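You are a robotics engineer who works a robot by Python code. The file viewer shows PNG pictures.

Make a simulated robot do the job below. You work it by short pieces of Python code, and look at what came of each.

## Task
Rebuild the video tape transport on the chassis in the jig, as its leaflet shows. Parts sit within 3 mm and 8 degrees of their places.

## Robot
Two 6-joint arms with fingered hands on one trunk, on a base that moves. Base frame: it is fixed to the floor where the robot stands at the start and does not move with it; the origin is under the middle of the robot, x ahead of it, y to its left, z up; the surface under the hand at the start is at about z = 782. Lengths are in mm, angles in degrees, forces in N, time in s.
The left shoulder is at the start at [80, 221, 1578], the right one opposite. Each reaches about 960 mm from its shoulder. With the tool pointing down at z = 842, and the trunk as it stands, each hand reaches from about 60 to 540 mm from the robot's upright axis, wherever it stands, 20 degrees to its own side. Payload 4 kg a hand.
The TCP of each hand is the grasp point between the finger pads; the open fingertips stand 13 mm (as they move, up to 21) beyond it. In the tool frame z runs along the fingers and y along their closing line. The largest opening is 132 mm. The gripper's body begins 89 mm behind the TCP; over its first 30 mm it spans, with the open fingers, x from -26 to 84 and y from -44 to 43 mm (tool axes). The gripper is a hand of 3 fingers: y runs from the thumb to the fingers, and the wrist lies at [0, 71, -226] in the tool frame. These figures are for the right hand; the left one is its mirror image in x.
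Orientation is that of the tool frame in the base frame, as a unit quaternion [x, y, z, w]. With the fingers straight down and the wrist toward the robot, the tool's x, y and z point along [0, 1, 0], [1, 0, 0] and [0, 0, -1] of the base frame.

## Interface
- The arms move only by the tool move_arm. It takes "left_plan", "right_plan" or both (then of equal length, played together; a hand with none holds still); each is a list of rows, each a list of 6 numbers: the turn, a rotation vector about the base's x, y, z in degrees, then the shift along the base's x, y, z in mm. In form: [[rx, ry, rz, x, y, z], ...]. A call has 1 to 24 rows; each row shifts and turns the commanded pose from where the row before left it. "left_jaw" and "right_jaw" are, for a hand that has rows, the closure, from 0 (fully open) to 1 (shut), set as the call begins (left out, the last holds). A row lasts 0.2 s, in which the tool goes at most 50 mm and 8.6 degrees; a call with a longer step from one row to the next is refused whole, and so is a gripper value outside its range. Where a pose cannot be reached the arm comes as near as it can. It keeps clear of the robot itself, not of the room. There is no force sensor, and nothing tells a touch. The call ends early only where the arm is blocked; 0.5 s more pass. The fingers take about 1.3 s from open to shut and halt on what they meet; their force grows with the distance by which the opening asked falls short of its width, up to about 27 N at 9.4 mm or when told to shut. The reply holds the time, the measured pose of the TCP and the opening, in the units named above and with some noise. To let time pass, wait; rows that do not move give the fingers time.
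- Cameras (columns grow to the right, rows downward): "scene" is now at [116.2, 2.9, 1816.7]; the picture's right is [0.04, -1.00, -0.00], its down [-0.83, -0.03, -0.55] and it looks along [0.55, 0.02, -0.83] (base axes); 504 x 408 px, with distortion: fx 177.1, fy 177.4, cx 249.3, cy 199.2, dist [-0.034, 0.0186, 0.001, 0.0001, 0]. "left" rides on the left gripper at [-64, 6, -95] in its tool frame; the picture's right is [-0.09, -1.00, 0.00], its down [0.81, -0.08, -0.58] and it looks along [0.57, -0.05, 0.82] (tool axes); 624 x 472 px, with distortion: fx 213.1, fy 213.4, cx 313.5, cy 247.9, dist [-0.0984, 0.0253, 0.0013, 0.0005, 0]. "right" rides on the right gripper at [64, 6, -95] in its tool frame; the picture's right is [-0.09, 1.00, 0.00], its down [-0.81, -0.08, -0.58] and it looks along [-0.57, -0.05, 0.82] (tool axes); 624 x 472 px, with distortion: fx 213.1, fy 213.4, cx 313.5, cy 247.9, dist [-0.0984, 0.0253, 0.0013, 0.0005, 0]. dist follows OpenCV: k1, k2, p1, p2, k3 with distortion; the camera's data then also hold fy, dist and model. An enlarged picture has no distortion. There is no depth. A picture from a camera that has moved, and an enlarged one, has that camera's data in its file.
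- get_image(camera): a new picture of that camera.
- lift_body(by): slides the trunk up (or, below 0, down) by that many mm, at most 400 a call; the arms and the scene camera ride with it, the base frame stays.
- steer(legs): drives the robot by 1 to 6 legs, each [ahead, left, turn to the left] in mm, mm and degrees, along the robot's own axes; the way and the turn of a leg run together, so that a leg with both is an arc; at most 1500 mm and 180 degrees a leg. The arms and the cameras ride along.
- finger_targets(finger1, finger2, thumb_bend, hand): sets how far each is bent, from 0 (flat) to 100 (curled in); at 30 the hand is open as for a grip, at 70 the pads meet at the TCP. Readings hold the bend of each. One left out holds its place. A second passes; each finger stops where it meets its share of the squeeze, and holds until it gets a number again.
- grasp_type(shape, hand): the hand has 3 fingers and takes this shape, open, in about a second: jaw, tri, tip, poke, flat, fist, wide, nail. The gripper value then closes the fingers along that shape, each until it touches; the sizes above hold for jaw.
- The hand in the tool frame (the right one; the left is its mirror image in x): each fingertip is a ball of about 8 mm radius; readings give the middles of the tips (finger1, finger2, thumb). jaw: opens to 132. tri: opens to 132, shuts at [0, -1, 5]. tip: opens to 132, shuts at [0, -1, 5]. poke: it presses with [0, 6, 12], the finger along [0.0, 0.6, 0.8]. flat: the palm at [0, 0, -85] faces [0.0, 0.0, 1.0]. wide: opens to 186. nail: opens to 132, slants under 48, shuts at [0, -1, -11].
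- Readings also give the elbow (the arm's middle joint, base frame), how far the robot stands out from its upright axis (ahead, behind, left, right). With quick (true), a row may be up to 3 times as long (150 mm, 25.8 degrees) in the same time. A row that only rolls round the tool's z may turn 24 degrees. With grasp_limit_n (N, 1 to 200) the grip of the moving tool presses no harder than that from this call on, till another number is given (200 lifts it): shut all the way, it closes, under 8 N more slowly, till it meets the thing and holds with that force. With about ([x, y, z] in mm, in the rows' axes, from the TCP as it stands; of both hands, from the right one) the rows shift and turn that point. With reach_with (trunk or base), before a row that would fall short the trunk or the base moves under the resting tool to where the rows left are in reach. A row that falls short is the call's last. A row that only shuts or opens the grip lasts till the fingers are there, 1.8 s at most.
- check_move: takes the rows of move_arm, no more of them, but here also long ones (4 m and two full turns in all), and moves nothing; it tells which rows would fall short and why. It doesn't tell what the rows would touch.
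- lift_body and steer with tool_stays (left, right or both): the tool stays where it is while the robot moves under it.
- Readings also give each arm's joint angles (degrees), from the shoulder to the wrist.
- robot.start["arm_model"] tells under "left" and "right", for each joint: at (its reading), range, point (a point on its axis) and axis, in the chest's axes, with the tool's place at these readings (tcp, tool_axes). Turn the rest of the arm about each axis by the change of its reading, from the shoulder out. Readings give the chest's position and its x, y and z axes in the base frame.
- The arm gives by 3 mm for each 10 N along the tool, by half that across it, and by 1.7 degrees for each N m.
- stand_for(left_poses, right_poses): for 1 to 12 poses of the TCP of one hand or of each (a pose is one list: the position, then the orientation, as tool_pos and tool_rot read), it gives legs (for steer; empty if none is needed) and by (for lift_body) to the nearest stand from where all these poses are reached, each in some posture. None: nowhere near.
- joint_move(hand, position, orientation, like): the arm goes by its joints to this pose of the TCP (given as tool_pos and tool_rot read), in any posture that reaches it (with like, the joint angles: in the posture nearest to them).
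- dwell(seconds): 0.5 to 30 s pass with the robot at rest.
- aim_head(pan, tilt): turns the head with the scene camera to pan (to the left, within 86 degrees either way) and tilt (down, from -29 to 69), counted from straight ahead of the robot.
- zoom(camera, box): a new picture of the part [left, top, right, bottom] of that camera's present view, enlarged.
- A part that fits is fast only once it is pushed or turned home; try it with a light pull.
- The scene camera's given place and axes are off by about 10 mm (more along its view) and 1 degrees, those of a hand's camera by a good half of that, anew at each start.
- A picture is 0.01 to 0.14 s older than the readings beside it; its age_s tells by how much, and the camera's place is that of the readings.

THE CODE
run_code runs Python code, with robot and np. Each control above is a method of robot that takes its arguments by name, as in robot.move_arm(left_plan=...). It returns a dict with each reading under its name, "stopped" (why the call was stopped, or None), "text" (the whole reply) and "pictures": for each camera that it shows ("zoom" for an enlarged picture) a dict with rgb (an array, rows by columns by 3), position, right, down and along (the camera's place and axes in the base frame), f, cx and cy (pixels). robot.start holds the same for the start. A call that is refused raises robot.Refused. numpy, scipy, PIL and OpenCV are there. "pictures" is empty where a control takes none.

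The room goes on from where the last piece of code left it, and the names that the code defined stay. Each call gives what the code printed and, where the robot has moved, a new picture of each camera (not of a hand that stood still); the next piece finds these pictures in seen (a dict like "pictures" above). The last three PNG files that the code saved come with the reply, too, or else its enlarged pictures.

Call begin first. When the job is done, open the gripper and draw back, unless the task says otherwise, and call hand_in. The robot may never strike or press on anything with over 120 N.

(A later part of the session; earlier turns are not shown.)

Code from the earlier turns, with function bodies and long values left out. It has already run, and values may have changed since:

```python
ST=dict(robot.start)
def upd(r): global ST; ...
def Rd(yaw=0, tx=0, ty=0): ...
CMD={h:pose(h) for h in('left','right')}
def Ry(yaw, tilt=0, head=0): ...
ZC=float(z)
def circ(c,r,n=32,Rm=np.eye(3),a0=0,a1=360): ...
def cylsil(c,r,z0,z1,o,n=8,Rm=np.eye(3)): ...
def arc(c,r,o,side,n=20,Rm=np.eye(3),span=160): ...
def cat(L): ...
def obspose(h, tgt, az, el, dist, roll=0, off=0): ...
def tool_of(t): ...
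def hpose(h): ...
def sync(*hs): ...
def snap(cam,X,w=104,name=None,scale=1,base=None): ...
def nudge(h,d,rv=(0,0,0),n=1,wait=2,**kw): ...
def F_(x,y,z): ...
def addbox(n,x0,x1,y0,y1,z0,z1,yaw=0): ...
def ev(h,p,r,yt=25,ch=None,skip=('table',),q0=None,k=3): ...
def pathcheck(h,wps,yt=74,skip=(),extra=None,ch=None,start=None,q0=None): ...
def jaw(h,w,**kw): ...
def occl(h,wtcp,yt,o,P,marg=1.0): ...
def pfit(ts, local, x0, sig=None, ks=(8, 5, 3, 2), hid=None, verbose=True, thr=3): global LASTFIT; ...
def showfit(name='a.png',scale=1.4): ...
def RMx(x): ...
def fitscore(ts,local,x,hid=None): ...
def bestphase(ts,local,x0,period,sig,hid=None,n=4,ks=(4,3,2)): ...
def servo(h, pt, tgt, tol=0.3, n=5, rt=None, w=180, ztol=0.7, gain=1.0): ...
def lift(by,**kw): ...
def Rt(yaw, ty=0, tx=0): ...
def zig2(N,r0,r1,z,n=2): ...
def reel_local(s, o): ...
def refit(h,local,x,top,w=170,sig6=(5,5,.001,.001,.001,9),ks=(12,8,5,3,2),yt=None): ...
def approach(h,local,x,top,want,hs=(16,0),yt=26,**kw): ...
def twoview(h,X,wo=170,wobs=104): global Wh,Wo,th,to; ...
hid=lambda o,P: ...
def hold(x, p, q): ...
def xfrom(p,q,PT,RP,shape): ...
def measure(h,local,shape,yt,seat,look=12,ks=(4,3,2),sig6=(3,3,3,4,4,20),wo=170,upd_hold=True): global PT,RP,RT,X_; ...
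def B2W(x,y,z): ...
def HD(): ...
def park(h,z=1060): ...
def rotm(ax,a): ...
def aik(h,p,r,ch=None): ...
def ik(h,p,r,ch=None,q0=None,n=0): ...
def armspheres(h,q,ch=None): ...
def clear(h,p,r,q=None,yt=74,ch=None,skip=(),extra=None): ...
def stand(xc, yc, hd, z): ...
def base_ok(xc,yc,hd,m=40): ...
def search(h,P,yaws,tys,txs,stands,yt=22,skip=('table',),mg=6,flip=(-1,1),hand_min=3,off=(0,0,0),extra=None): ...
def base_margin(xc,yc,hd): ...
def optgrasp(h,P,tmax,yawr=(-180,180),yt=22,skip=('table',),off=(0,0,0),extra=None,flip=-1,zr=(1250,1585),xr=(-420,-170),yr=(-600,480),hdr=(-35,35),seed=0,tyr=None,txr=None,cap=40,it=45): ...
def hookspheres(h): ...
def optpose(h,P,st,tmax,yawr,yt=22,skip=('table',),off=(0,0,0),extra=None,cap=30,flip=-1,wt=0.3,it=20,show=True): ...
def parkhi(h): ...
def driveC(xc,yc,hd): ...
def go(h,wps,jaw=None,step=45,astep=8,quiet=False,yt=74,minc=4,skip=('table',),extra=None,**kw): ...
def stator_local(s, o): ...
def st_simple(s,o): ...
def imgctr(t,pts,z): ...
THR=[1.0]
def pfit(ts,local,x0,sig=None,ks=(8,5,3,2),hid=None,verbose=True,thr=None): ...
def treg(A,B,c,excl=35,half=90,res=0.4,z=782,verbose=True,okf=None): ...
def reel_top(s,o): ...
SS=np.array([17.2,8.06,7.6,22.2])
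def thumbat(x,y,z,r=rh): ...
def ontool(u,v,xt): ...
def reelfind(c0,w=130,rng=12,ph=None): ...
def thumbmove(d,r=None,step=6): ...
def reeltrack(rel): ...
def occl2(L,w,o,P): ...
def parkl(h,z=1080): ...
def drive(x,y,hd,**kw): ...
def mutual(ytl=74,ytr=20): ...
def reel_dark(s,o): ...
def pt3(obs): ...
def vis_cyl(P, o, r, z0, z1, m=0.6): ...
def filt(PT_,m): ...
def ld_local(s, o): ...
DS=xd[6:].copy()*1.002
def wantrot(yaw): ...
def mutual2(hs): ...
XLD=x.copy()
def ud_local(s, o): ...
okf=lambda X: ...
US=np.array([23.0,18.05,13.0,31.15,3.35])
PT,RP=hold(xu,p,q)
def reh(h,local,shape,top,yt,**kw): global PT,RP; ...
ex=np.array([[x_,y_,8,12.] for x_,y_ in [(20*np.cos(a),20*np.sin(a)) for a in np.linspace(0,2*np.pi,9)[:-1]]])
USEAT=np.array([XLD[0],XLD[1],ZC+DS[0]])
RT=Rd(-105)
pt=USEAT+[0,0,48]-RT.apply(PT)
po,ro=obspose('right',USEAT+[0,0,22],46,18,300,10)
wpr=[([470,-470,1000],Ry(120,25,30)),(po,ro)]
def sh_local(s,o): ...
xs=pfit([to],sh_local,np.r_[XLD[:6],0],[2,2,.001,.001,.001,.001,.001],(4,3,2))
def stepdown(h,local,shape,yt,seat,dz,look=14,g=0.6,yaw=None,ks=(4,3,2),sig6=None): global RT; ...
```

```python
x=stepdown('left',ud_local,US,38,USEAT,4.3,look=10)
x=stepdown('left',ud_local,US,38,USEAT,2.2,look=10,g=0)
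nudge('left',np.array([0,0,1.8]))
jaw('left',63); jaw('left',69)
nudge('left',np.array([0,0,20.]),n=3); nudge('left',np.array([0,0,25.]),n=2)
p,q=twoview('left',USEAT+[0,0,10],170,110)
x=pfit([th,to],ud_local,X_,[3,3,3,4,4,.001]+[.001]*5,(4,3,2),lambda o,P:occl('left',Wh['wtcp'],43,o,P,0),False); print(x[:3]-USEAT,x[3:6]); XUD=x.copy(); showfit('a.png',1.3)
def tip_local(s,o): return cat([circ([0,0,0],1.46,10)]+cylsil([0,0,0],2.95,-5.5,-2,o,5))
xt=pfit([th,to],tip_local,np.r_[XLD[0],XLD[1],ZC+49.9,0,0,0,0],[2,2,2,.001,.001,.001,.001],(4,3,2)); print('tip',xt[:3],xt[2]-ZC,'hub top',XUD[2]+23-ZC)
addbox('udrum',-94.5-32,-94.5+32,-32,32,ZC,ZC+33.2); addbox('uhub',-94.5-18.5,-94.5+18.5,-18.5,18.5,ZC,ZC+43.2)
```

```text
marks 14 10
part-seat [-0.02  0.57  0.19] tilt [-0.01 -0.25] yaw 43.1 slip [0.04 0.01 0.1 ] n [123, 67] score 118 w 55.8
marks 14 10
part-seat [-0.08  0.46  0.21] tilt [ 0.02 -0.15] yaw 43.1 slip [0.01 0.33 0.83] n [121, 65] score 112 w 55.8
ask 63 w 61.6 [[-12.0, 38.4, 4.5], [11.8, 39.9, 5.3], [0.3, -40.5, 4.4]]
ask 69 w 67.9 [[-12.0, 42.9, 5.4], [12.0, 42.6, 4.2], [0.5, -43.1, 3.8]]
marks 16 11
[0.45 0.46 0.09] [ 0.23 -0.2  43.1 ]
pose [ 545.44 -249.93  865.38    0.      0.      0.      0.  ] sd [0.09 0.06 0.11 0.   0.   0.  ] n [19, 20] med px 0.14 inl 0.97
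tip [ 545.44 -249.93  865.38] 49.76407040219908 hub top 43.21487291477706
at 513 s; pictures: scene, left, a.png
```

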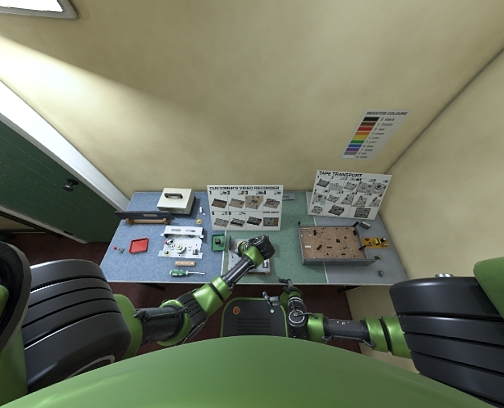

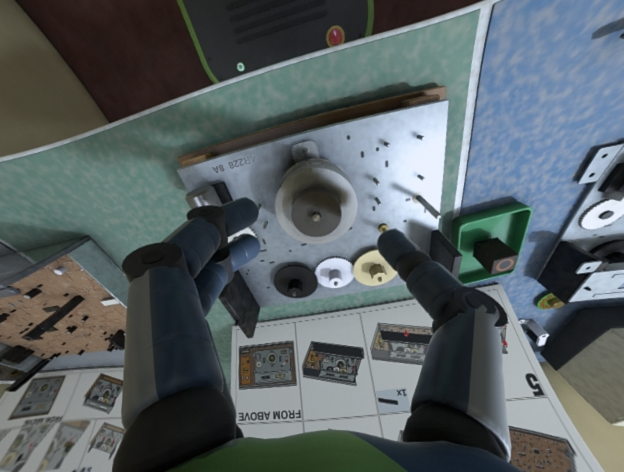

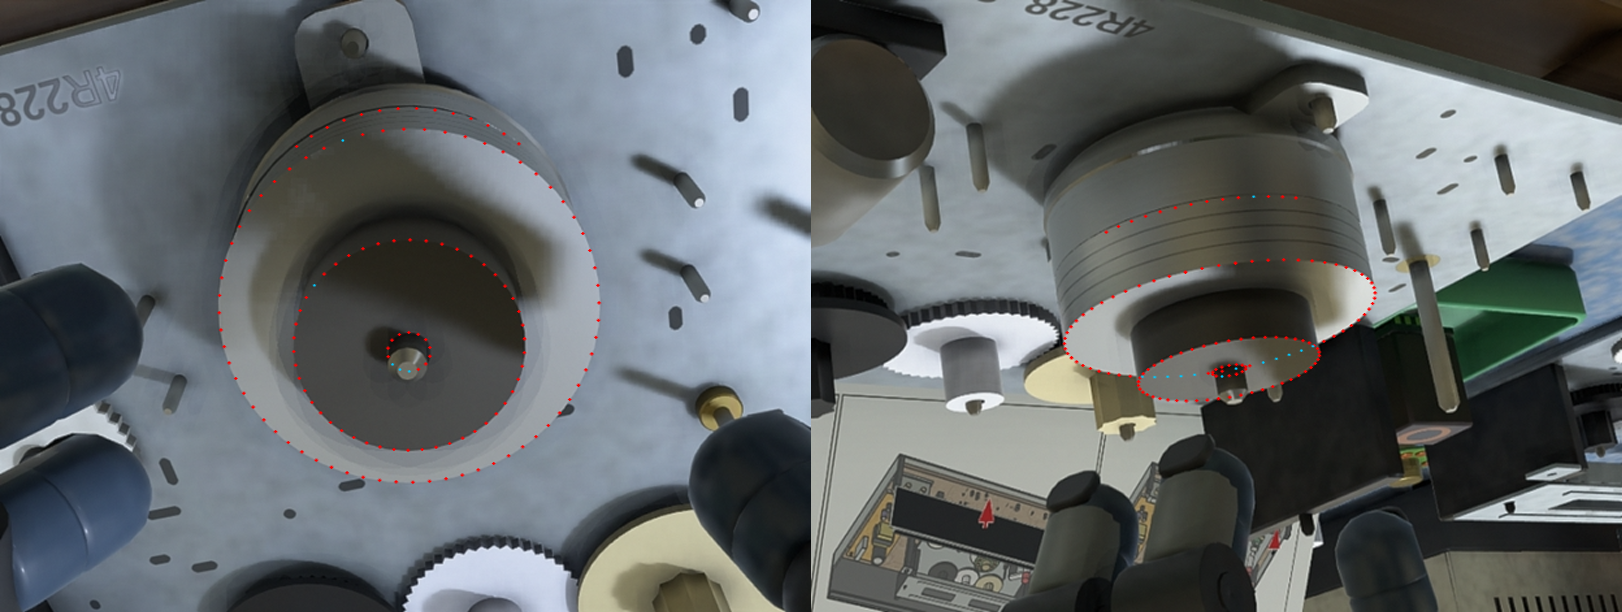

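```python
sync()
go('right',[wpr[0],parkl('right')],yt=50)
go('left',[(CMD['left'][0]+[0,0,70],None),([520,-100,1050],None),parkl('left')],yt=43)
PS=F_(164.6,327.5,804.5)
for st in [(-450,-30,0,1578),(-400,0,0,1578),(-350,0,0,1578),(-320,30,0,1578),(-320,60,0,1480),(-350,30,0,1480)]:
    for yaw in(-100,-120,-140):
        print(st,yaw,ev('left',PS,Rd(yaw),24,stand(*st),skip=('table','stator')))
```

```text
right at [ 544.49 -582.38 1079.33] err [-1.32 -0.8  -0.67] [ 0.32 -0.34  0.41] w 80.1 q [4, -28, 0, 136, -35, -80, -114] t 515.0
   clearance (105.0, 'motor', 'finger')
left at [ 503.82   16.05 1078.57] err [-1.29 -0.98 -1.43] [-0.31 -0.19 -0.13] w 68.0 q [4, -28, 0, 136, -35, -81, -114] t 517.3
   clearance (45.4, 'uhub', 'finger')
(-450, -30, 0, 1578) -100 None
(-450, -30, 0, 1578) -120 None
(-450, -30, 0, 1578) -140 None
(-400, 0, 0, 1578) -100 None
(-400, 0, 0, 1578) -120 ([6, 23, 0, 33, -50, -40, -95], [(-1.6, 'box', 'finger'), (0.3, 'other', 'finger'), (20.0, 'pinch', 'finger')])
(-400, 0, 0, 1578) -140 ([9, 19, 0, 41, -39, -28, -123], [(-7.7, 'other', 'finger'), (7.4, 'pinch', 'finger'), (8.8, 'box', 'finger')])
(-350, 0, 0, 1578) -100 ([5, 16, 0, 45, -47, -56, -84], [(13.0, 'box', 'finger'), (13.0, 'other', 'finger'), (28.8, 'pinch', 'finger')])
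(-350, 0, 0, 1578) -120 ([7, 11, 0, 52, -45, -44, -103], [(-1.6, 'box', 'finger'), (0.3, 'other', 'finger'), (20.0, 'pinch', 'finger')])
(-350, 0, 0, 1578) -140 ([10, 8, 0, 56, -33, -32, -130], [(-7.7, 'other', 'finger'), (7.4, 'pinch', 'finger'), (8.8, 'box', 'finger')])
(-320, 30, 0, 1578) -100 ([1, 9, 0, 55, -45, -61, -83], [(13.0, 'box', 'finger'), (13.0, 'other', 'finger'), (28.8, 'pinch', 'finger')])
(-320, 30, 0, 1578) -120 ([3, 5, 0, 60, -44, -48, -101], [(-1.6, 'box', 'finger'), (0.3, 'other', 'finger'), (20.0, 'pinch', 'finger')])
(-320, 30, 0, 1578) -140 ([6, 2, 0, 63, -35, -35, -126], [(-7.7, 'other', 'finger'), (7.4, 'pinch', 'finger'), (8.8, 'box', 'finger')])
(-320, 60, 0, 1480) -100 ([-3, 2, 0, 81, -40, -78, -94], [(13.0, 'box', 'finger'), (13.0, 'other', 'finger'), (28.8, 'pinch', 'finger')])
(-320, 60, 0, 1480) -120 ([-2, -1, 0, 85, -37, -65, -112], [(-1.6, 'box', 'finger'), (0.3, 'other', 'finger'), (20.0, 'pinch', 'finger')])
(-320, 60, 0, 1480) -140 ([1, -4, 0, 88, -28, -53, -134], [(-7.7, 'other', 'finger'), (7.4, 'pinch', 'finger'), (8.8, 'box', 'finger')])
(-350, 30, 0, 1480) -100 ([1, 7, 0, 75, -40, -75, -97], [(13.0, 'box', 'finger'), (13.0, 'other', 'finger'), (28.8, 'pinch', 'finger')])
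(-350, 30, 0, 1480) -120 ([3, 3, 0, 80, -36, -62, -115], [(-1.6, 'box', 'finger'), (0.3, 'other', 'finger'), (20.0, 'pinch', 'finger')])
(-350, 30, 0, 1480) -140 ([5, 1, 0, 83, -25, -51, -139], [(-7.7, 'other', 'finger'), (7.4, 'pinch', 'finger'), (8.8, 'box', 'finger')])
at 517 s; pictures: scene, right, left
```

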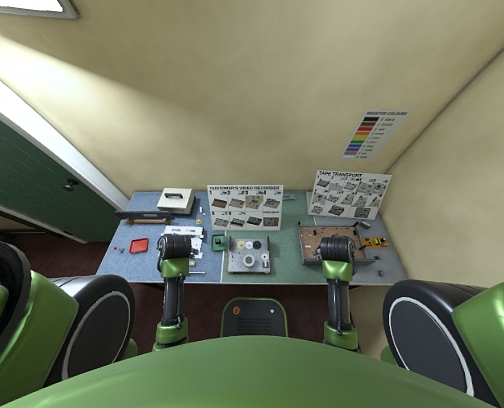

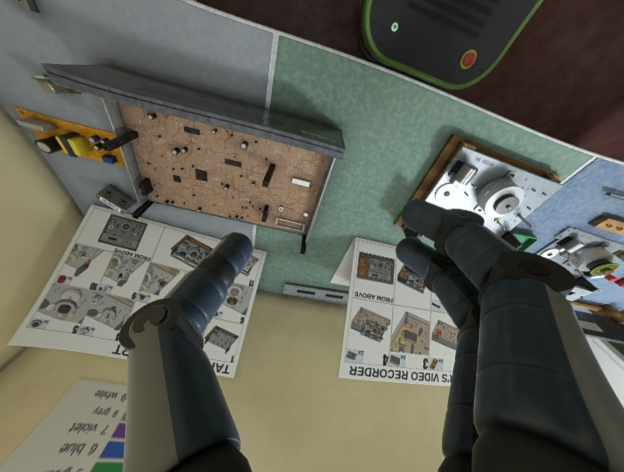

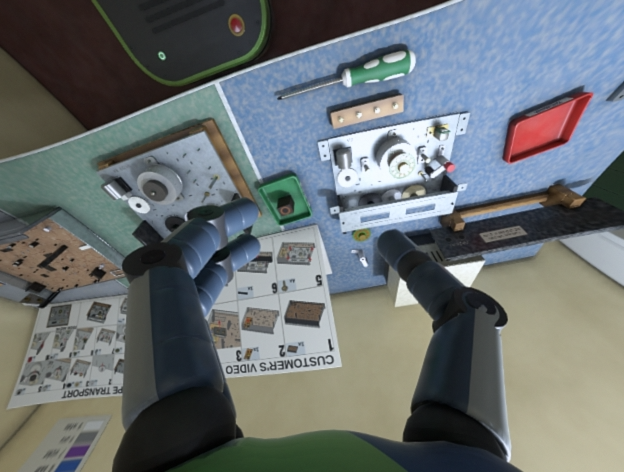

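```python
driveC(-320,40,0)
for yaw in(-80,-86,-92): print(yaw,ev('left',PS,Rd(yaw),24,skip=('table','stator')))
rs=Rd(-86)
wl=[([680,90,1040],Rt(-96,5,0)),(PS+[0,0,150],rs),(PS+[0,0,45],rs)]
print(pathcheck('left',wl,24,('table',)))
go('left',wl,yt=24,step=35,jaw=1-32/132)
THR[0]=2
xs=np.r_[PS[0],PS[1],782.3,0,0,0,SS]
xs,p,q,pt=refit('left',st_simple,xs,SS[0],w=130,sig6=(6,6,.001,.001,.001,.001),ks=(20,12,8,5,3,2),yt=24); showfit('a.png',1.3); print(SS)
```

```text
base [318.8, -226.1, 3.9] t 519.2 L [ 636.64   98.9  1078.13] R [ 678.05 -500.47 1077.87]
-80 ([0, 14, 0, 48, -42, -73, -67], [(18.6, 'pinch', 'finger'), (20.3, 'box', 'palm'), (21.5, 's1board', 'wrist')])
-86 ([-1, 13, 0, 50, -43, -70, -71], [(19.4, 'box', 'palm'), (22.2, 'pinch', 'finger'), (23.7, 'other', 'finger')])
-92 ([0, 11, 0, 52, -44, -67, -76], [(18.9, 'box', 'palm'), (19.0, 'other', 'finger'), (25.2, 'pinch', 'finger')])
[((161.0, 's1board', 'finger'), 16), ((52.3, 's1board', 'finger'), 22), ((26.0, 'other', 'finger'), 25)]
left at [779.56  92.96 850.09] err [-1.8  -1.7   0.59] [ 0.17 -0.05 -0.25] w 31.7 q [-1, 7, 0, 67, -41, -78, -79] t 521.6
   clearance (26.0, 'other', 'finger')
pose [780.36  95.47 782.3    0.     0.     0.    17.2    8.06   7.6   22.2 ] sd [0.04 0.04 0.   0.   0.   0.  ] n [85] med px 0.36 inl 0.80
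 top in tool [ 0.9  -2.31 50.6 ]
[17.2   8.06  7.6  22.2 ]
at 522 s; pictures: scene, right, left, a.png
```

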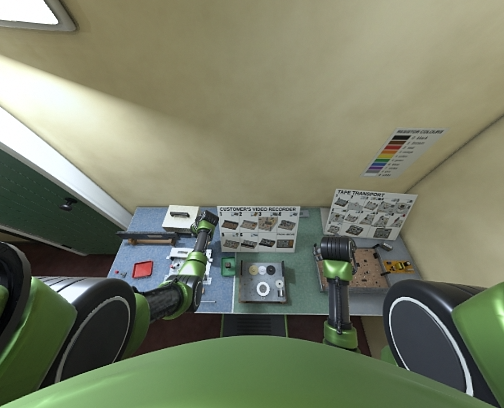

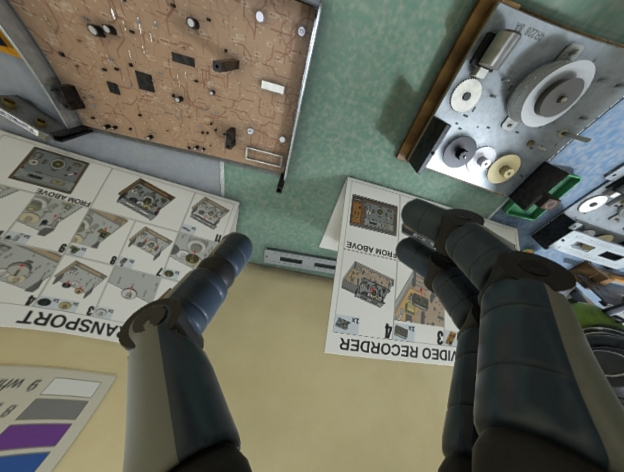

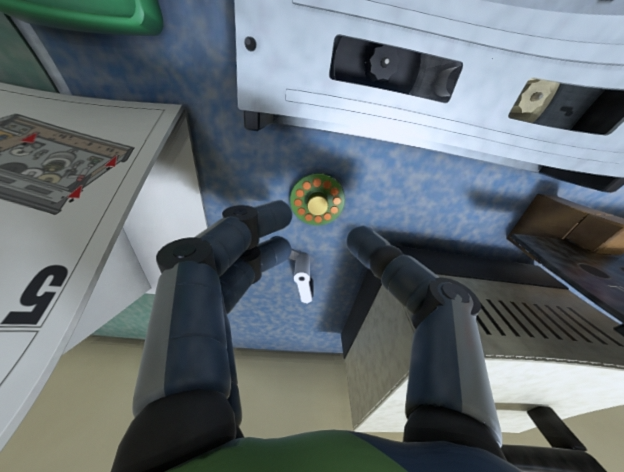

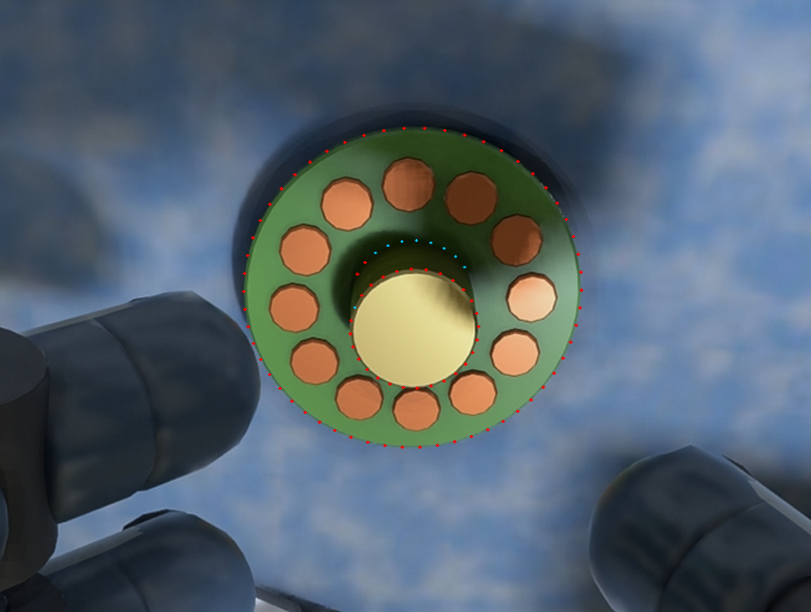

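```python
ks_=dict(w=110,sig6=(5,5,2,.001,.001,.001),ks=(8,5,3,2))
xs,p,q,pt=approach('left',st_simple,xs,SS[0],[0,2.0,5.4],hs=(20,6),yt=24,**ks_)
jaw('left',22,grasp_limit_n=8)
xs,p,q,pt=refit('left',st_simple,xs,SS[0],yt=19,**ks_); showfit('a.png',1.3); print((rs*q.inv()).as_rotvec(degrees=True))
```

```text
pose [780.6   95.52 781.85   0.    -0.     0.    17.2    8.06   7.6   22.2 ] sd [0.09 0.04 0.21 0.   0.   0.  ] n [87] med px 0.28 inl 0.78
 top in tool [ 1.15 -2.34 51.05]
pose [780.44  95.25 782.37   0.    -0.     0.    17.2    8.06   7.6   22.2 ] sd [0.1  0.04 0.18 0.   0.   0.  ] n [79] med px 0.48 inl 0.75
 top in tool [-0.49  2.18 24.92]
pose [780.6   95.25 782.75   0.    -0.     0.    17.2    8.06   7.6   22.2 ] sd [0.13 0.05 0.21 0.   0.   0.  ] n [72] med px 0.60 inl 0.68
 top in tool [-0.14  1.48 10.99]
ask 22 w 22.8 [[-12.7, 17.7, 4.4], [11.5, 19.3, 5.5], [0.3, -20.6, 4.9]]
pose [780.55  95.2  782.91   0.    -0.     0.    17.2    8.06   7.6   22.2 ] sd [0.13 0.07 0.23 0.   0.   0.  ] n [60] med px 0.58 inl 0.72
 top in tool [-0.15  1.51 10.8 ]
[-0.22  0.07  0.31]
at 525 s; pictures: scene, left, a.png
```

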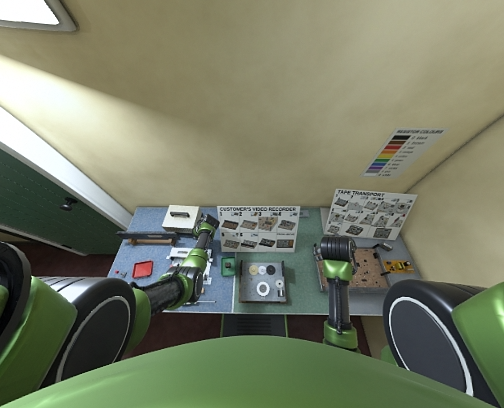

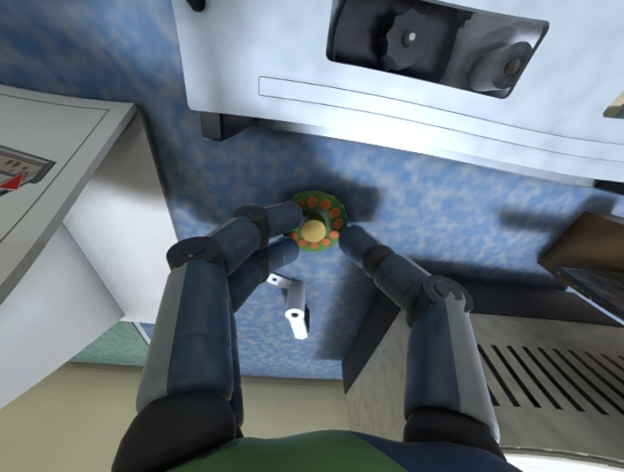

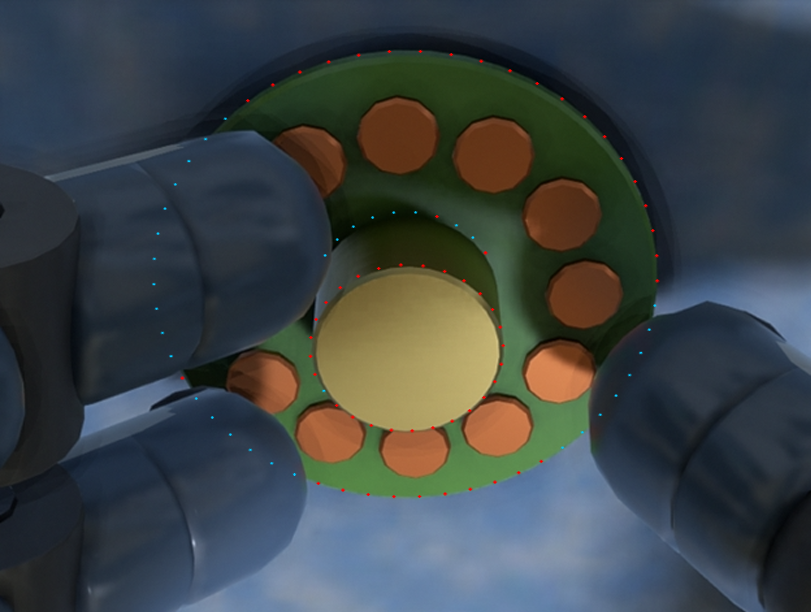

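```python
d=pt-q.apply([0,2.2,5.5])-p; print(d); nudge('left',d,n=2)
xs,p,q,pt=refit('left',st_simple,xs,SS[0],yt=19,**ks_)
jaw('left',14)
xs,p,q,pt=refit('left',st_simple,xs,SS[0],yt=15,**ks_); showfit('a.png',1.3)
```

```text
[-0.19  0.7  -5.3 ]
pose [779.44  95.86 784.06   0.    -0.     0.    17.2    8.06   7.6   22.2 ] sd [0.11 0.06 0.19 0.   0.   0.  ] n [52] med px 0.44 inl 0.79
 top in tool [0.03 2.27 5.81]
ask 14 w 15.0 [[-11.4, 15.2, 5.1], [11.6, 14.3, 5.5], [0.0, -15.2, 2.6]]
pose [779.57  96.89 783.51   0.    -0.     0.    17.2    8.06   7.6   22.2 ] sd [0.16 0.09 0.3  0.   0.   0.  ] n [43] med px 0.93 inl 0.51
 top in tool [0.06 1.34 6.39]
at 528 s; pictures: scene, left, a.png
```

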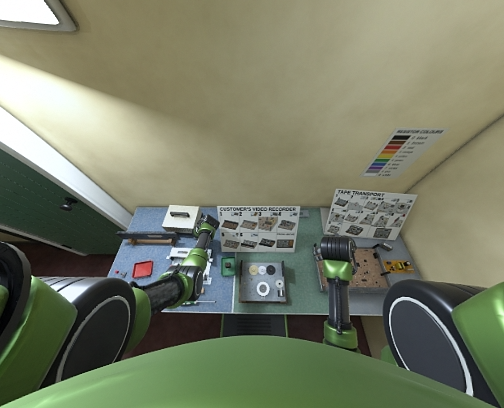

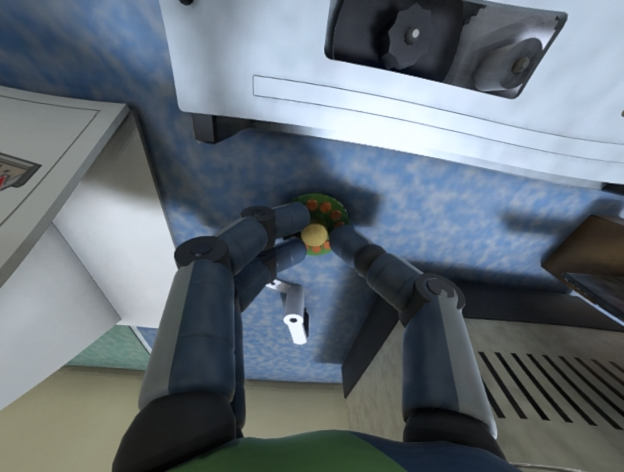

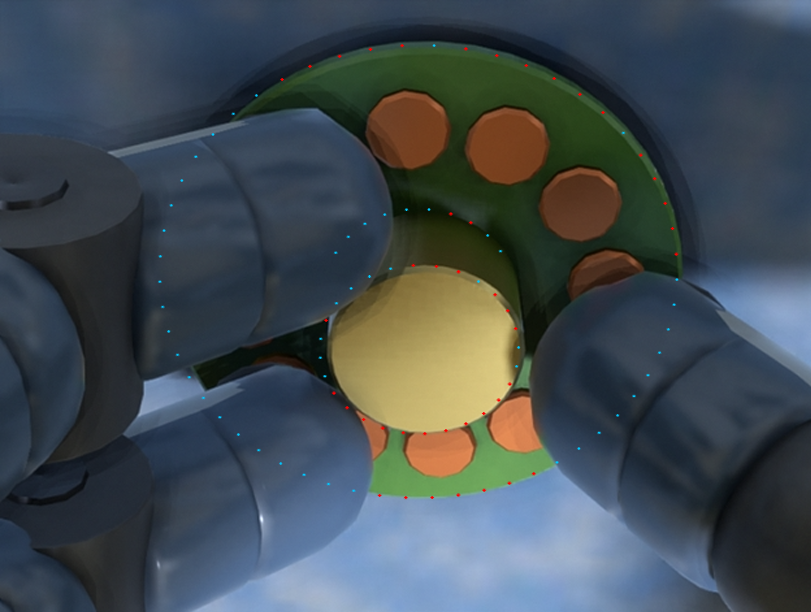

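```python
def st_local(s,o):
    # s = hub top, hub r, disc top, R, ring radius, coil r, coil top, disc bottom
    A=np.arange(12)*np.pi/6
    E=cat([circ([s[4]*np.cos(a),s[4]*np.sin(a),s[6]],s[5],10) for a in A]+[arc([0,0,s[2]],s[3],o,'far',30,span=190),arc([0,0,s[7]],s[3],o,'near',22,span=140)])
    E0=cat([circ([16*np.cos(a),16*np.sin(a),8.5],3.3,10) for a in A]+[arc([0,0,7.6],22.2,o,'far',30,span=190),arc([0,0,6],22.2,o,'near',22,span=140)])
    E=filt(E,vis_cyl(E0[0],o,8.1,5,17.2,0.5))
    return cat([circ([0,0,s[0]],s[1],28),E])
for nm in ('s1','s2','s3','s4','s4c','pa1','pa2','pa3'):
    t=globals()[nm]; print(nm,t['position'],t['along'],t['f'])
tcur=LASTFIT[0][0]
pc,qc=tool_of(tcur); hid=lambda o,P:occl('left',(pc,qc),15,o,P,0.0)
S0=[17.2,7.8,7.6,22.2,16.2,3.3,8.5,6.0]
xs2=bestphase([tcur],st_local,np.r_[xs[:6],S0],30,[3,3,.001,.001,.001,20,1,.5,.001,.001,1,.5,1,1],hid,n=6,ks=(8,5,3,2)); 
xs2=pfit([tcur],st_local,xs2,[3,3,1,3,3,20,.3,.3,.001,.001,.5,.3,.3,.3],(4,3,2),hid); showfit('a.png',1.3)
```

```text
s1 [872.08  91.9  989.04] [ 0.74  0.01 -0.68] 1171.7
s2 [907.79   5.05 928.97] [ 0.66 -0.04 -0.75] 993.0
s3 [913.07  -0.88 904.54] [ 0.62 -0.02 -0.78] 477.8
s4 [913.07  -0.88 904.54] [ 0.62 -0.02 -0.78] 861.3
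s4c [913.07  -0.88 905.85] [ 0.62 -0.02 -0.78] 861.3
pa1 [759.8   73.76 996.35] [ 0.82  0.15 -0.55] 900.7
pa2 [872.08  91.9  989.04] [ 0.74  0.01 -0.68] 851.4
pa3 [724.66  70.01 930.64] [ 0.56  0.14 -0.82] 1258.1
pose [779.67  97.45 783.14  -0.06  -0.09  14.62  17.16   7.98   7.6   22.2   15.64   3.32   8.79   6.78] sd [0.22 0.08 0.33 0.29 0.31 0.12] n [101] med px 0.18 inl 0.96
at 528 s; pictures: a.png
```

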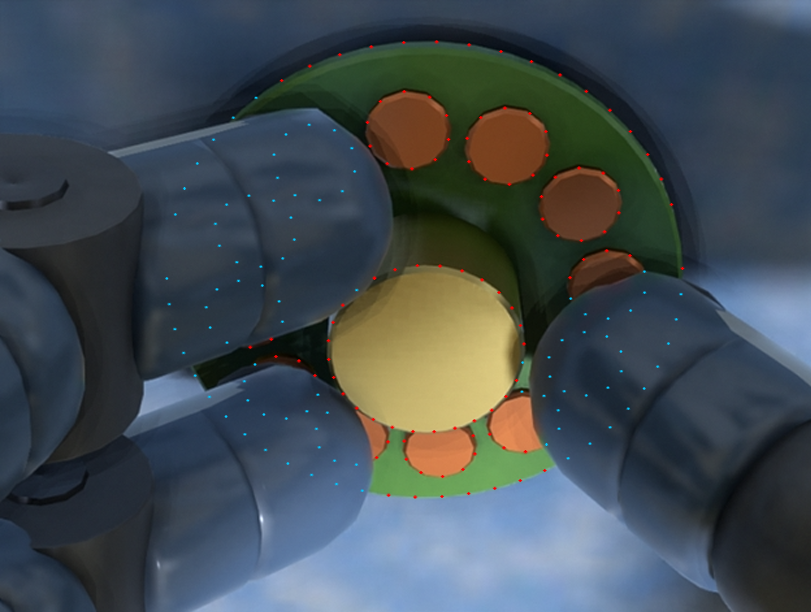

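```python
S2=xs2[6:].copy(); xs=xs2
ks_=dict(w=110,sig6=(3,3,2,4,4,8),ks=(10,6,4,3,2))
xs,p,q,pt=refit('left',st_local,xs,S2[0],yt=15,**ks_)
jaw('left',6,grasp_limit_n=8)
xs,p,q,pt=refit('left',st_local,xs,S2[0],yt=11,**ks_); PT,RP=hold(xs,p,q); showfit('b.png',1.1)
nudge('left',np.array([0,0,8.]),n=3)
xs=reh('left',st_local,S2,S2[0],11,**ks_); showfit('a.png',1.1)
```

```text
pose [779.71  97.45 783.11  -0.01  -0.12  14.62  17.16   7.98   7.6   22.2   15.64   3.32   8.79   6.78] sd [0.11 0.07 0.18 0.28 0.18 0.12] n [99] med px 0.18 inl 0.94
 top in tool [0.2  0.79 6.83]
ask 6 w 7.9 [[-11.2, 9.9, 3.4], [12.4, 10.6, 4.9], [-0.4, -10.6, 2.5]]
pose [780.26  97.07 781.11  -3.19  -0.84  14.75  17.16   7.98   7.6   22.2   15.64   3.32   8.79   6.78] sd [0.24 0.17 0.41 0.79 0.4  0.36] n [42] med px 0.49 inl 0.69
 top in tool [ 0.64 -1.14  8.99]
pose [779.23  96.38 792.57  -4.02  -9.65   9.    17.16   7.98   7.6   22.2   15.64   3.32   8.79   6.78] sd [0.4  0.27 0.6  0.96 0.97 0.53] n [18] med px 0.26 inl 0.78
 top in tool [-2.8  -0.76  5.07]
  t 531.3 w 4.7
at 531 s; pictures: scene, left, b.png, a.png
```

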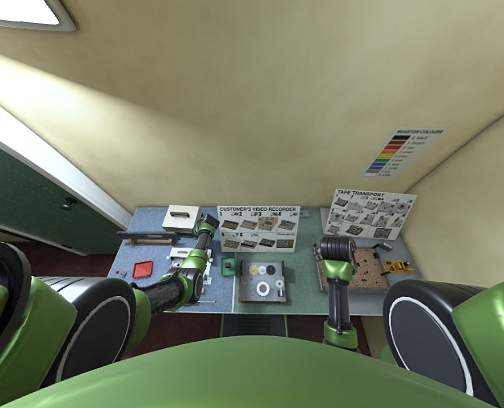

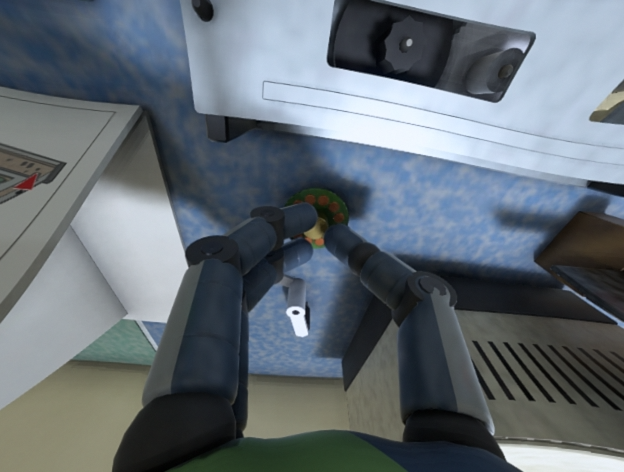

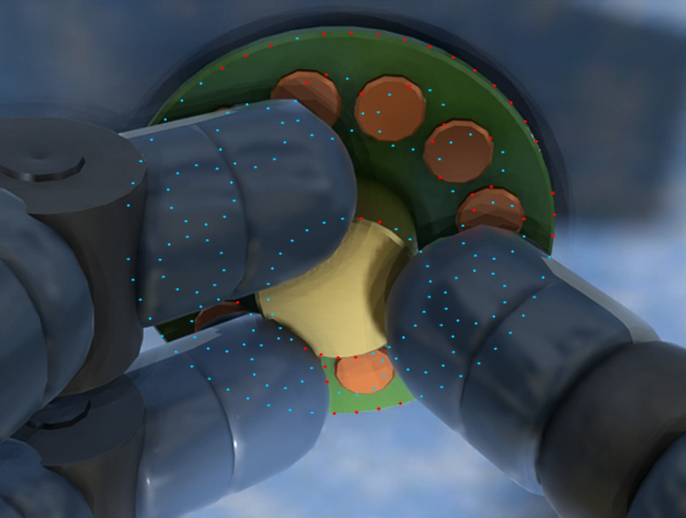

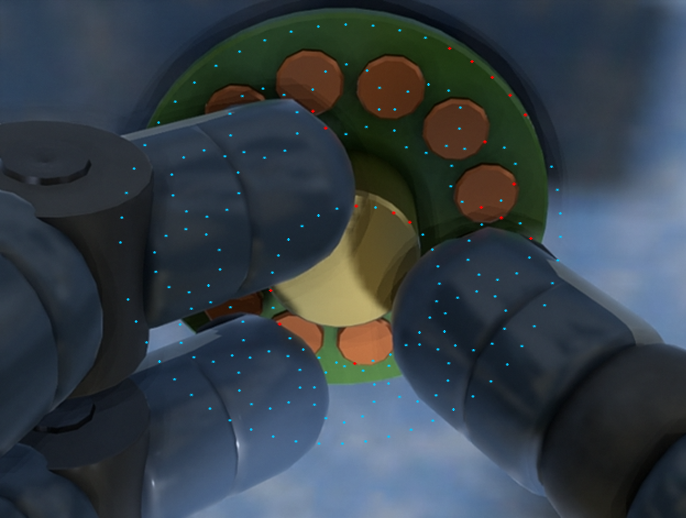

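```python
jaw('left',24)
t=snap('left',xs2[:3]+[0,0,10],110); pc,qc=tool_of(t); hid=lambda o,P:occl('left',(pc,qc),20,o,P,0.0)
best=None
for dx in(-2,0,2):
    for dy in(-2,0,2):
        x=bestphase([t],st_local,np.r_[xs2[:3]+[dx,dy,0],0,0,0,S2],30,[3,3,1,.001,.001,20]+[.001]*8,hid,n=3,ks=(10,6,4,2)); s_=fitscore([t],st_local,x,hid)
        if best is None or s_>best[0]: best=(s_,x)
xs=pfit([t],st_local,best[1],[3,3,2,3,3,20]+[.001]*8,(4,3,2),hid); showfit('a.png',1.3); print(qc.inv().apply(xs[:3]+[0,0,17.16]-pc))
```

```text
ask 24 w 23.4 [[-12.6, 20.2, 4.4], [12.3, 19.9, 4.7], [-0.4, -20.5, 4.3]]
pose [779.15  96.86 782.82   0.15  -0.19  20.78  17.16   7.98   7.6   22.2   15.64   3.32   8.79   6.78] sd [0.09 0.05 0.15 0.2  0.16 0.1 ] n [155] med px 0.23 inl 0.88
[-0.44  0.26 14.68]
at 532 s; pictures: scene, left, a.png
```

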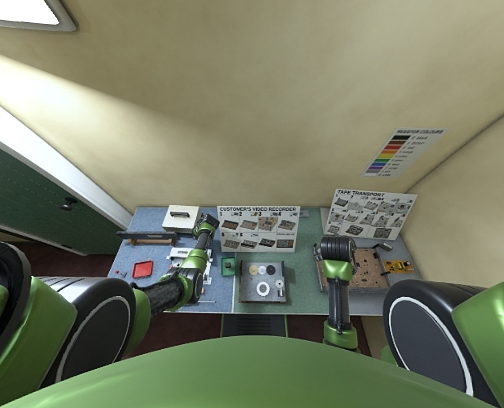

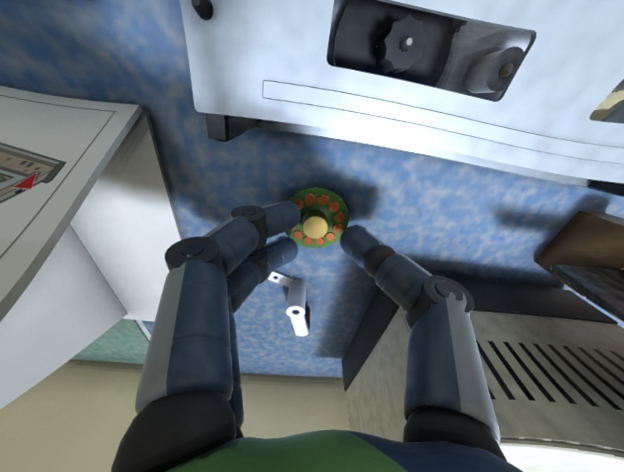

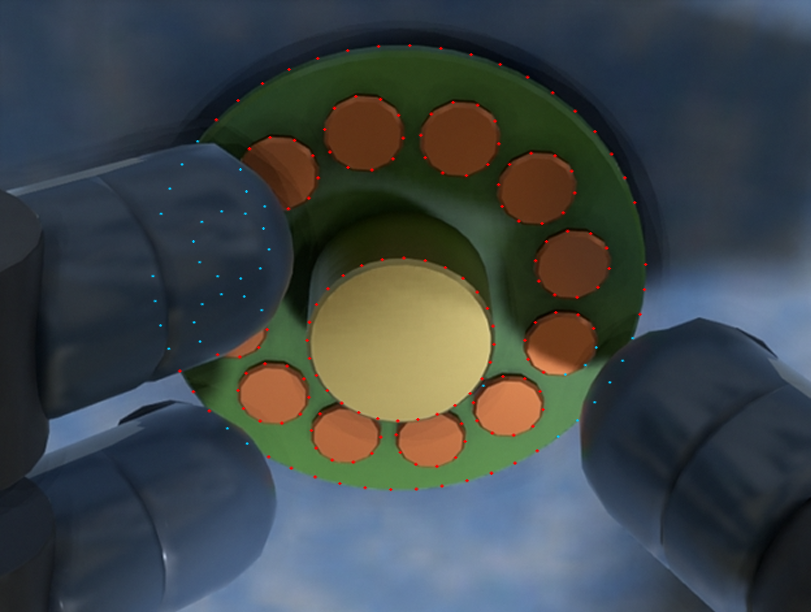

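```python
xs=pfit([t],st_local,xs,[3,3,1,.001,.001,20,.5,.3,.001,.001,.5,.3,.5,.5],(3,2),hid); S2=xs[6:].copy()
ks_=dict(w=110,sig6=(3,3,2,3,3,5),ks=(10,6,4,3,2))
jaw('left',16)
xs,p,q,pt=refit('left',st_local,xs,S2[0],yt=16,**ks_)
d=pt-q.apply([0,2.0,9])-p; nudge('left',d,n=2)
xs,p,q,pt=refit('left',st_local,xs,S2[0],yt=16,**ks_)
for want in (6.5,5.0):
    d=pt-q.apply([0,2.0,want])-p; d[:2]*=0.5; print('d',d); nudge('left',d)
    xs,p,q,pt=refit('left',st_local,xs,S2[0],yt=16,**ks_); print(ST['left_fingertips'])
showfit('a.png',1.3)
```

```text
pose [779.23  96.89 782.74   0.15  -0.19  20.8   17.11   7.98   7.6   22.2   15.67   3.29   8.67   6.62] sd [0.16 0.04 0.23 0.   0.   0.1 ] n [156] med px 0.19 inl 0.90
ask 16 w 15.6 [[-12.5, 15.4, 5.7], [12.7, 15.6, 5.3], [-0.2, -15.3, 3.7]]
pose [779.09  96.89 782.76   0.04  -0.15  20.76  17.11   7.98   7.6   22.2   15.67   3.29   8.67   6.62] sd [0.09 0.06 0.15 0.25 0.17 0.13] n [126] med px 0.20 inl 0.90
 top in tool [-0.44  0.25 14.67]
pose [779.44  96.49 780.84   0.06  -0.03  20.77  17.11   7.98   7.6   22.2   15.67   3.29   8.67   6.62] sd [0.1  0.07 0.17 0.3  0.17 0.13] n [116] med px 0.24 inl 0.88
 top in tool [-1.36  2.71  9.35]
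d [-0.65 -0.39 -2.85]
pose [777.63  96.93 782.51   0.21  -0.14  20.82  17.11   7.98   7.6   22.2   15.67   3.29   8.67   6.62] sd [0.11 0.08 0.17 0.29 0.18 0.15] n [101] med px 0.23 inl 0.86
 top in tool [0.13 2.4  6.1 ]
[[-11.7, 17.0, 5.7], [12.7, 15.6, 5.3], [-0.1, -16.2, 3.8]]
d [ 0.08 -0.19 -1.1 ]
pose [776.39  96.05 786.4   -1.77   0.97  22.13  17.11   7.98   7.6   22.2   15.67   3.29   8.67   6.62] sd [0.21 0.14 0.34 0.71 0.38 0.28] n [40] med px 0.53 inl 0.68
 top in tool [-2.03  1.22  1.55]
[[-12.2, 15.7, 6.2], [12.7, 15.6, 5.3], [-0.1, -16.2, 3.8]]
at 536 s; pictures: scene, left, a.png
```

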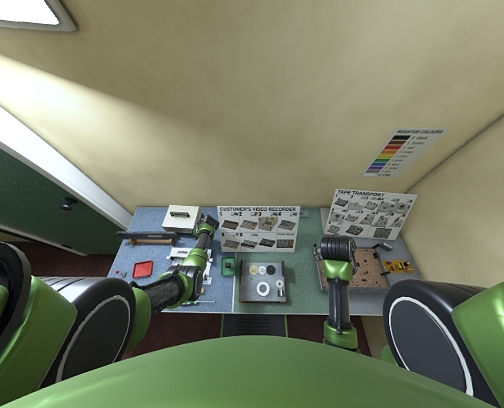

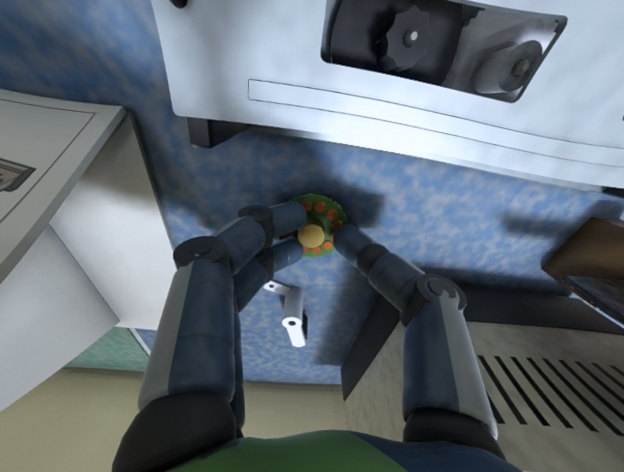

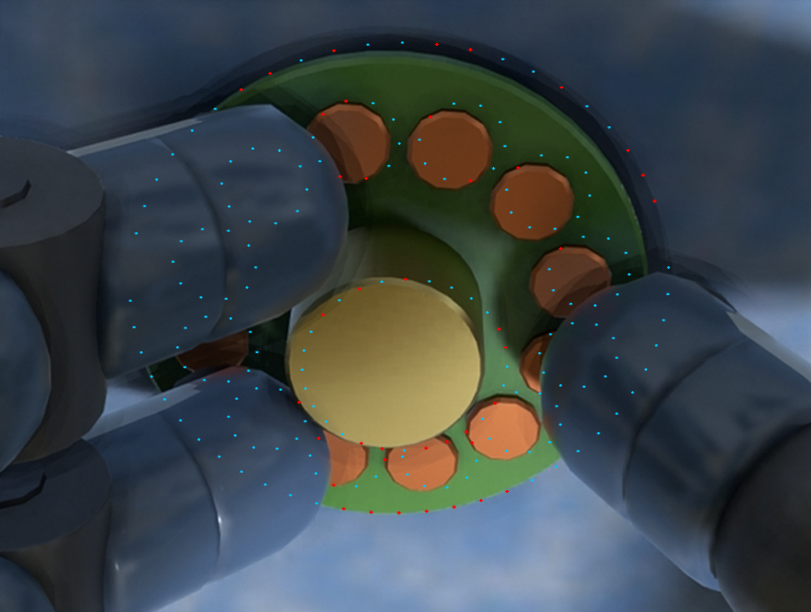

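```python
def robust(h,local,x,top,yt,w=110,sig6=(3,3,2,3,3,5),rng=2.0,ks=(8,5,3,2),t=None):
    t=t or snap(h,x[:3]+[0,0,top*0.6],w); p,q=tool_of(t); hid=lambda o,P:occl(h,(p,q),yt,o,P,0.0); best=None
    for dx in(0,-rng,rng):
        for dy in(0,-rng,rng):
            x0=x.copy(); x0[:2]+=[dx,dy]
            try: x1=pfit([t],local,x0,list(sig6)+[1e-3]*(len(x)-6),ks,hid,False)
            except Exception as e: continue
            s_=fitscore([t],local,x1,hid)
            if best is None or s_>best[0]: best=(s_,x1)
    x=pfit([t],local,best[1],list(sig6)+[1e-3]*(len(x)-6),(3,2),hid,False); pt=x[:3]+RMx(x).apply([0,0,top]); n=int(LASTFIT[0][2].sum())
    print(' x',x[:6],'top in tool',q.inv().apply(pt-p),'n',n,'score %.0f'%best[0],'w',ST[h+'_gripper_width']); return x,p,q,pt
x0=np.r_[779.2,96.9,782.8,0,0,20.8,S2]
xs,p,q,pt=robust('left',st_local,x0,S2[0],16); showfit('a.png',1.3)
```

```text
x [779.    95.8  782.76   1.36  -0.38  20.83] top in tool [0.1  2.56 5.18] n 106 score 69 w 15.1
at 536 s; pictures: a.png
```

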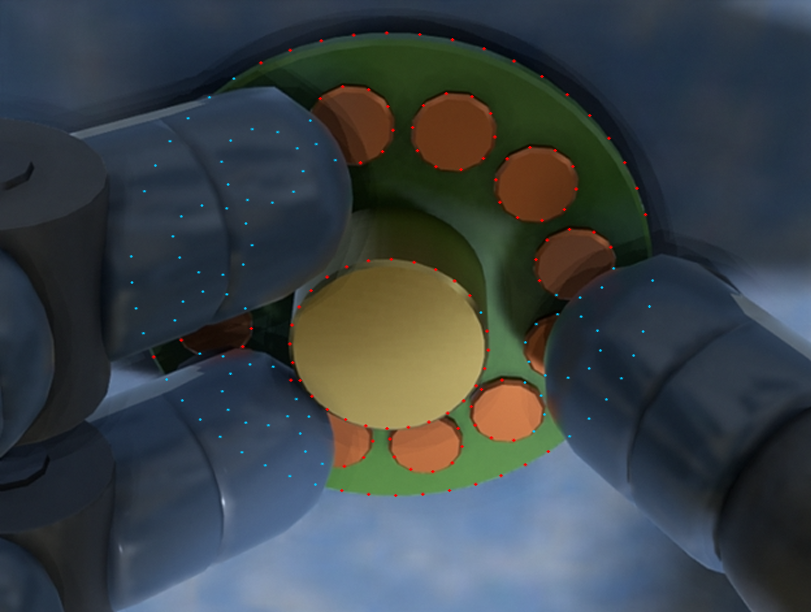

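```python
nudge('left',np.array([0,0,-0.6]))
xs,p,q,pt=robust('left',st_local,xs,S2[0],16)
jaw('left',7,grasp_limit_n=7)
xs,p,q,pt=robust('left',st_local,xs,S2[0],11); PT,RP=hold(xs,p,q); showfit('b.png',1.1)
nudge('left',np.array([0,0,6.]),n=3)
p,q=hpose('left'); xs,p,q,pt=robust('left',st_local,xfrom(p,q,PT,RP,S2),S2[0],11); showfit('a.png',1.1)
```

```text
x [778.9   95.68 782.92   0.96   0.79  20.29] top in tool [0.32 2.34 4.65] n 103 score 66 w 15.6
ask 7 w 12.2 [[-12.1, 12.0, 4.2], [11.7, 12.4, 4.1], [-0.6, -11.8, 2.9]]
 x [777.28  98.55 782.43   1.02   0.11  22.97] top in tool [-0.37  1.15  4.23] n 74 score 53 w 12.2
 x [777.58  97.9  787.68  -0.01   0.12  23.36] top in tool [-0.37  1.14  4.69] n 73 score 55 w 10.9
at 539 s; pictures: scene, left, b.png, a.png
```

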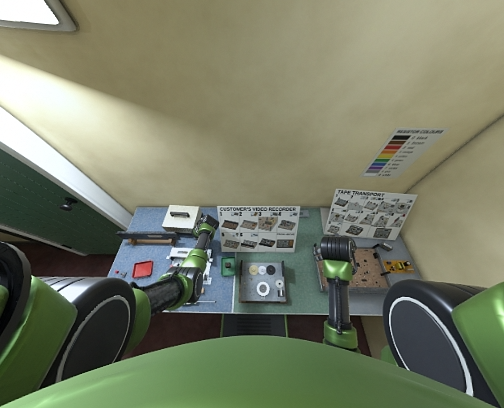

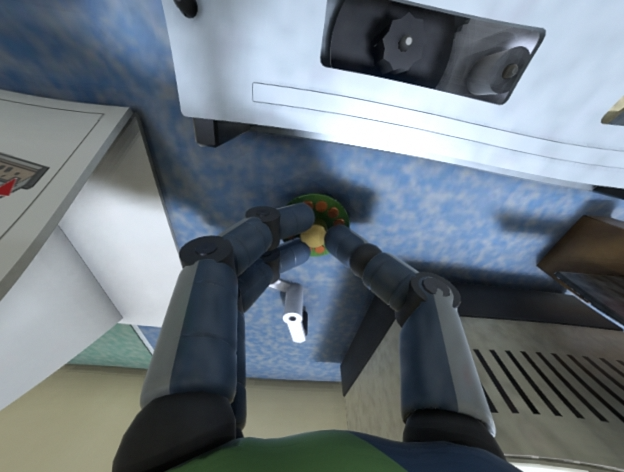

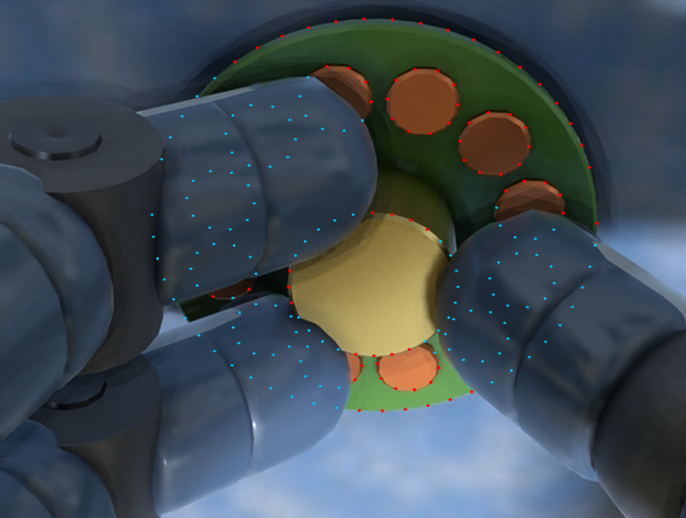

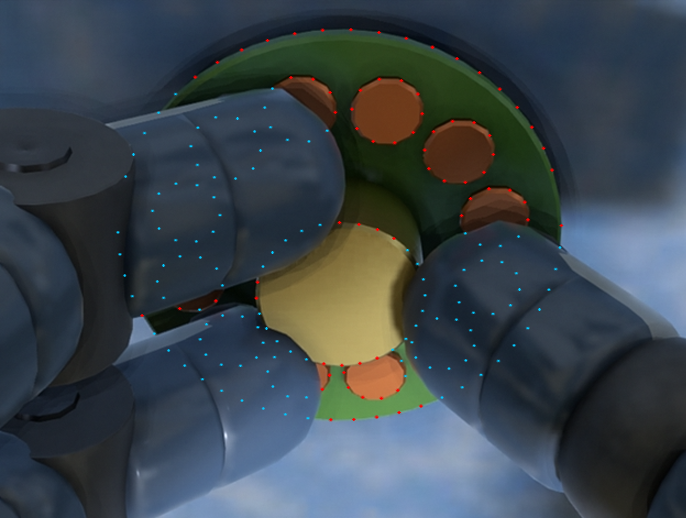

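```python
PT,RP=hold(xs,p,q)
def rehr(h,local,shape,top,yt,**kw):
    global PT,RP
    p,q=hpose(h); x,p,q,pt=robust(h,local,xfrom(p,q,PT,RP,shape),top,yt,**kw); PT,RP=hold(x,p,q); return x
for i in range(2):
    upd(robot.dwell(seconds=3)); xs=rehr('left',st_local,S2,S2[0],12,rng=1); print(ST['left_fingertips'])
showfit('a.png',1.1)
```

```text
x [777.6   97.45 787.31  -2.2   -1.22  23.47] top in tool [-0.31  0.95  5.16] n 77 score 56 w 9.7
[[-12.1, 12.0, 4.2], [12.3, 11.4, 5.1], [-0.6, -11.8, 2.9]]
 x [777.61  97.42 787.37  -2.28  -1.28  23.41] top in tool [-0.32  0.95  5.11] n 77 score 56 w 9.7
[[-12.1, 12.0, 4.2], [12.3, 11.4, 5.1], [-0.6, -11.8, 2.9]]
at 545 s; pictures: scene, a.png
```

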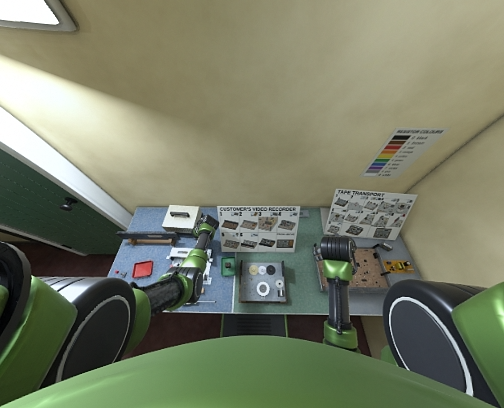

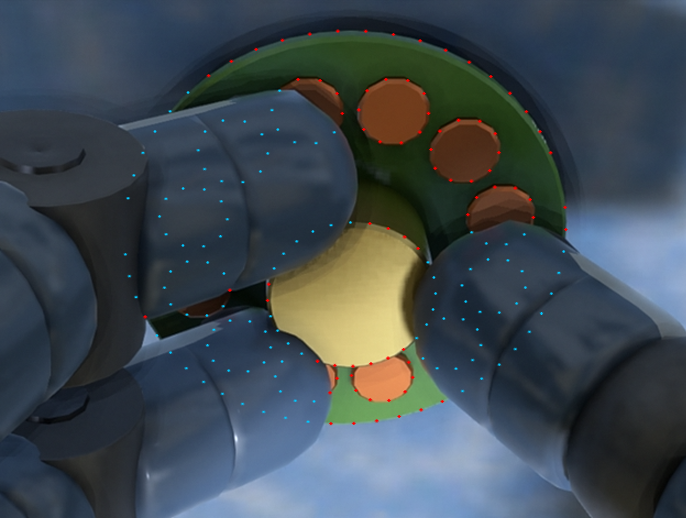

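```python
for i in range(2):
    rows=[[0,0,0,0,4,0],[0,0,0,0,-4,0],[0,0,0,4,0,0],[0,0,0,-4,0,0],[0,0,0,0,0,4],[0,0,0,0,0,-4]]*4
    upd(robot.move_arm(left_plan=rows)); xs=rehr('left',st_local,S2,S2[0],12,rng=1); print(ST['time_s'],ST['left_fingertips'])
showfit('a.png',1.1)
```

```text
x [779.14  96.76 787.31  -2.32  -1.18  23.43] top in tool [-0.31  0.94  5.17] n 77 score 57 w 9.7
550.0 [[-12.1, 12.0, 4.2], [12.3, 11.4, 5.1], [-0.6, -11.8, 2.9]]
 x [778.14  96.13 788.14  -0.53  -1.09  23.47] top in tool [-0.29  1.13  5.07] n 76 score 53 w 10.5
555.1 [[-12.1, 12.0, 4.2], [12.3, 11.4, 5.1], [-0.6, -10.8, 3.1]]
at 555 s; pictures: scene, a.png
```

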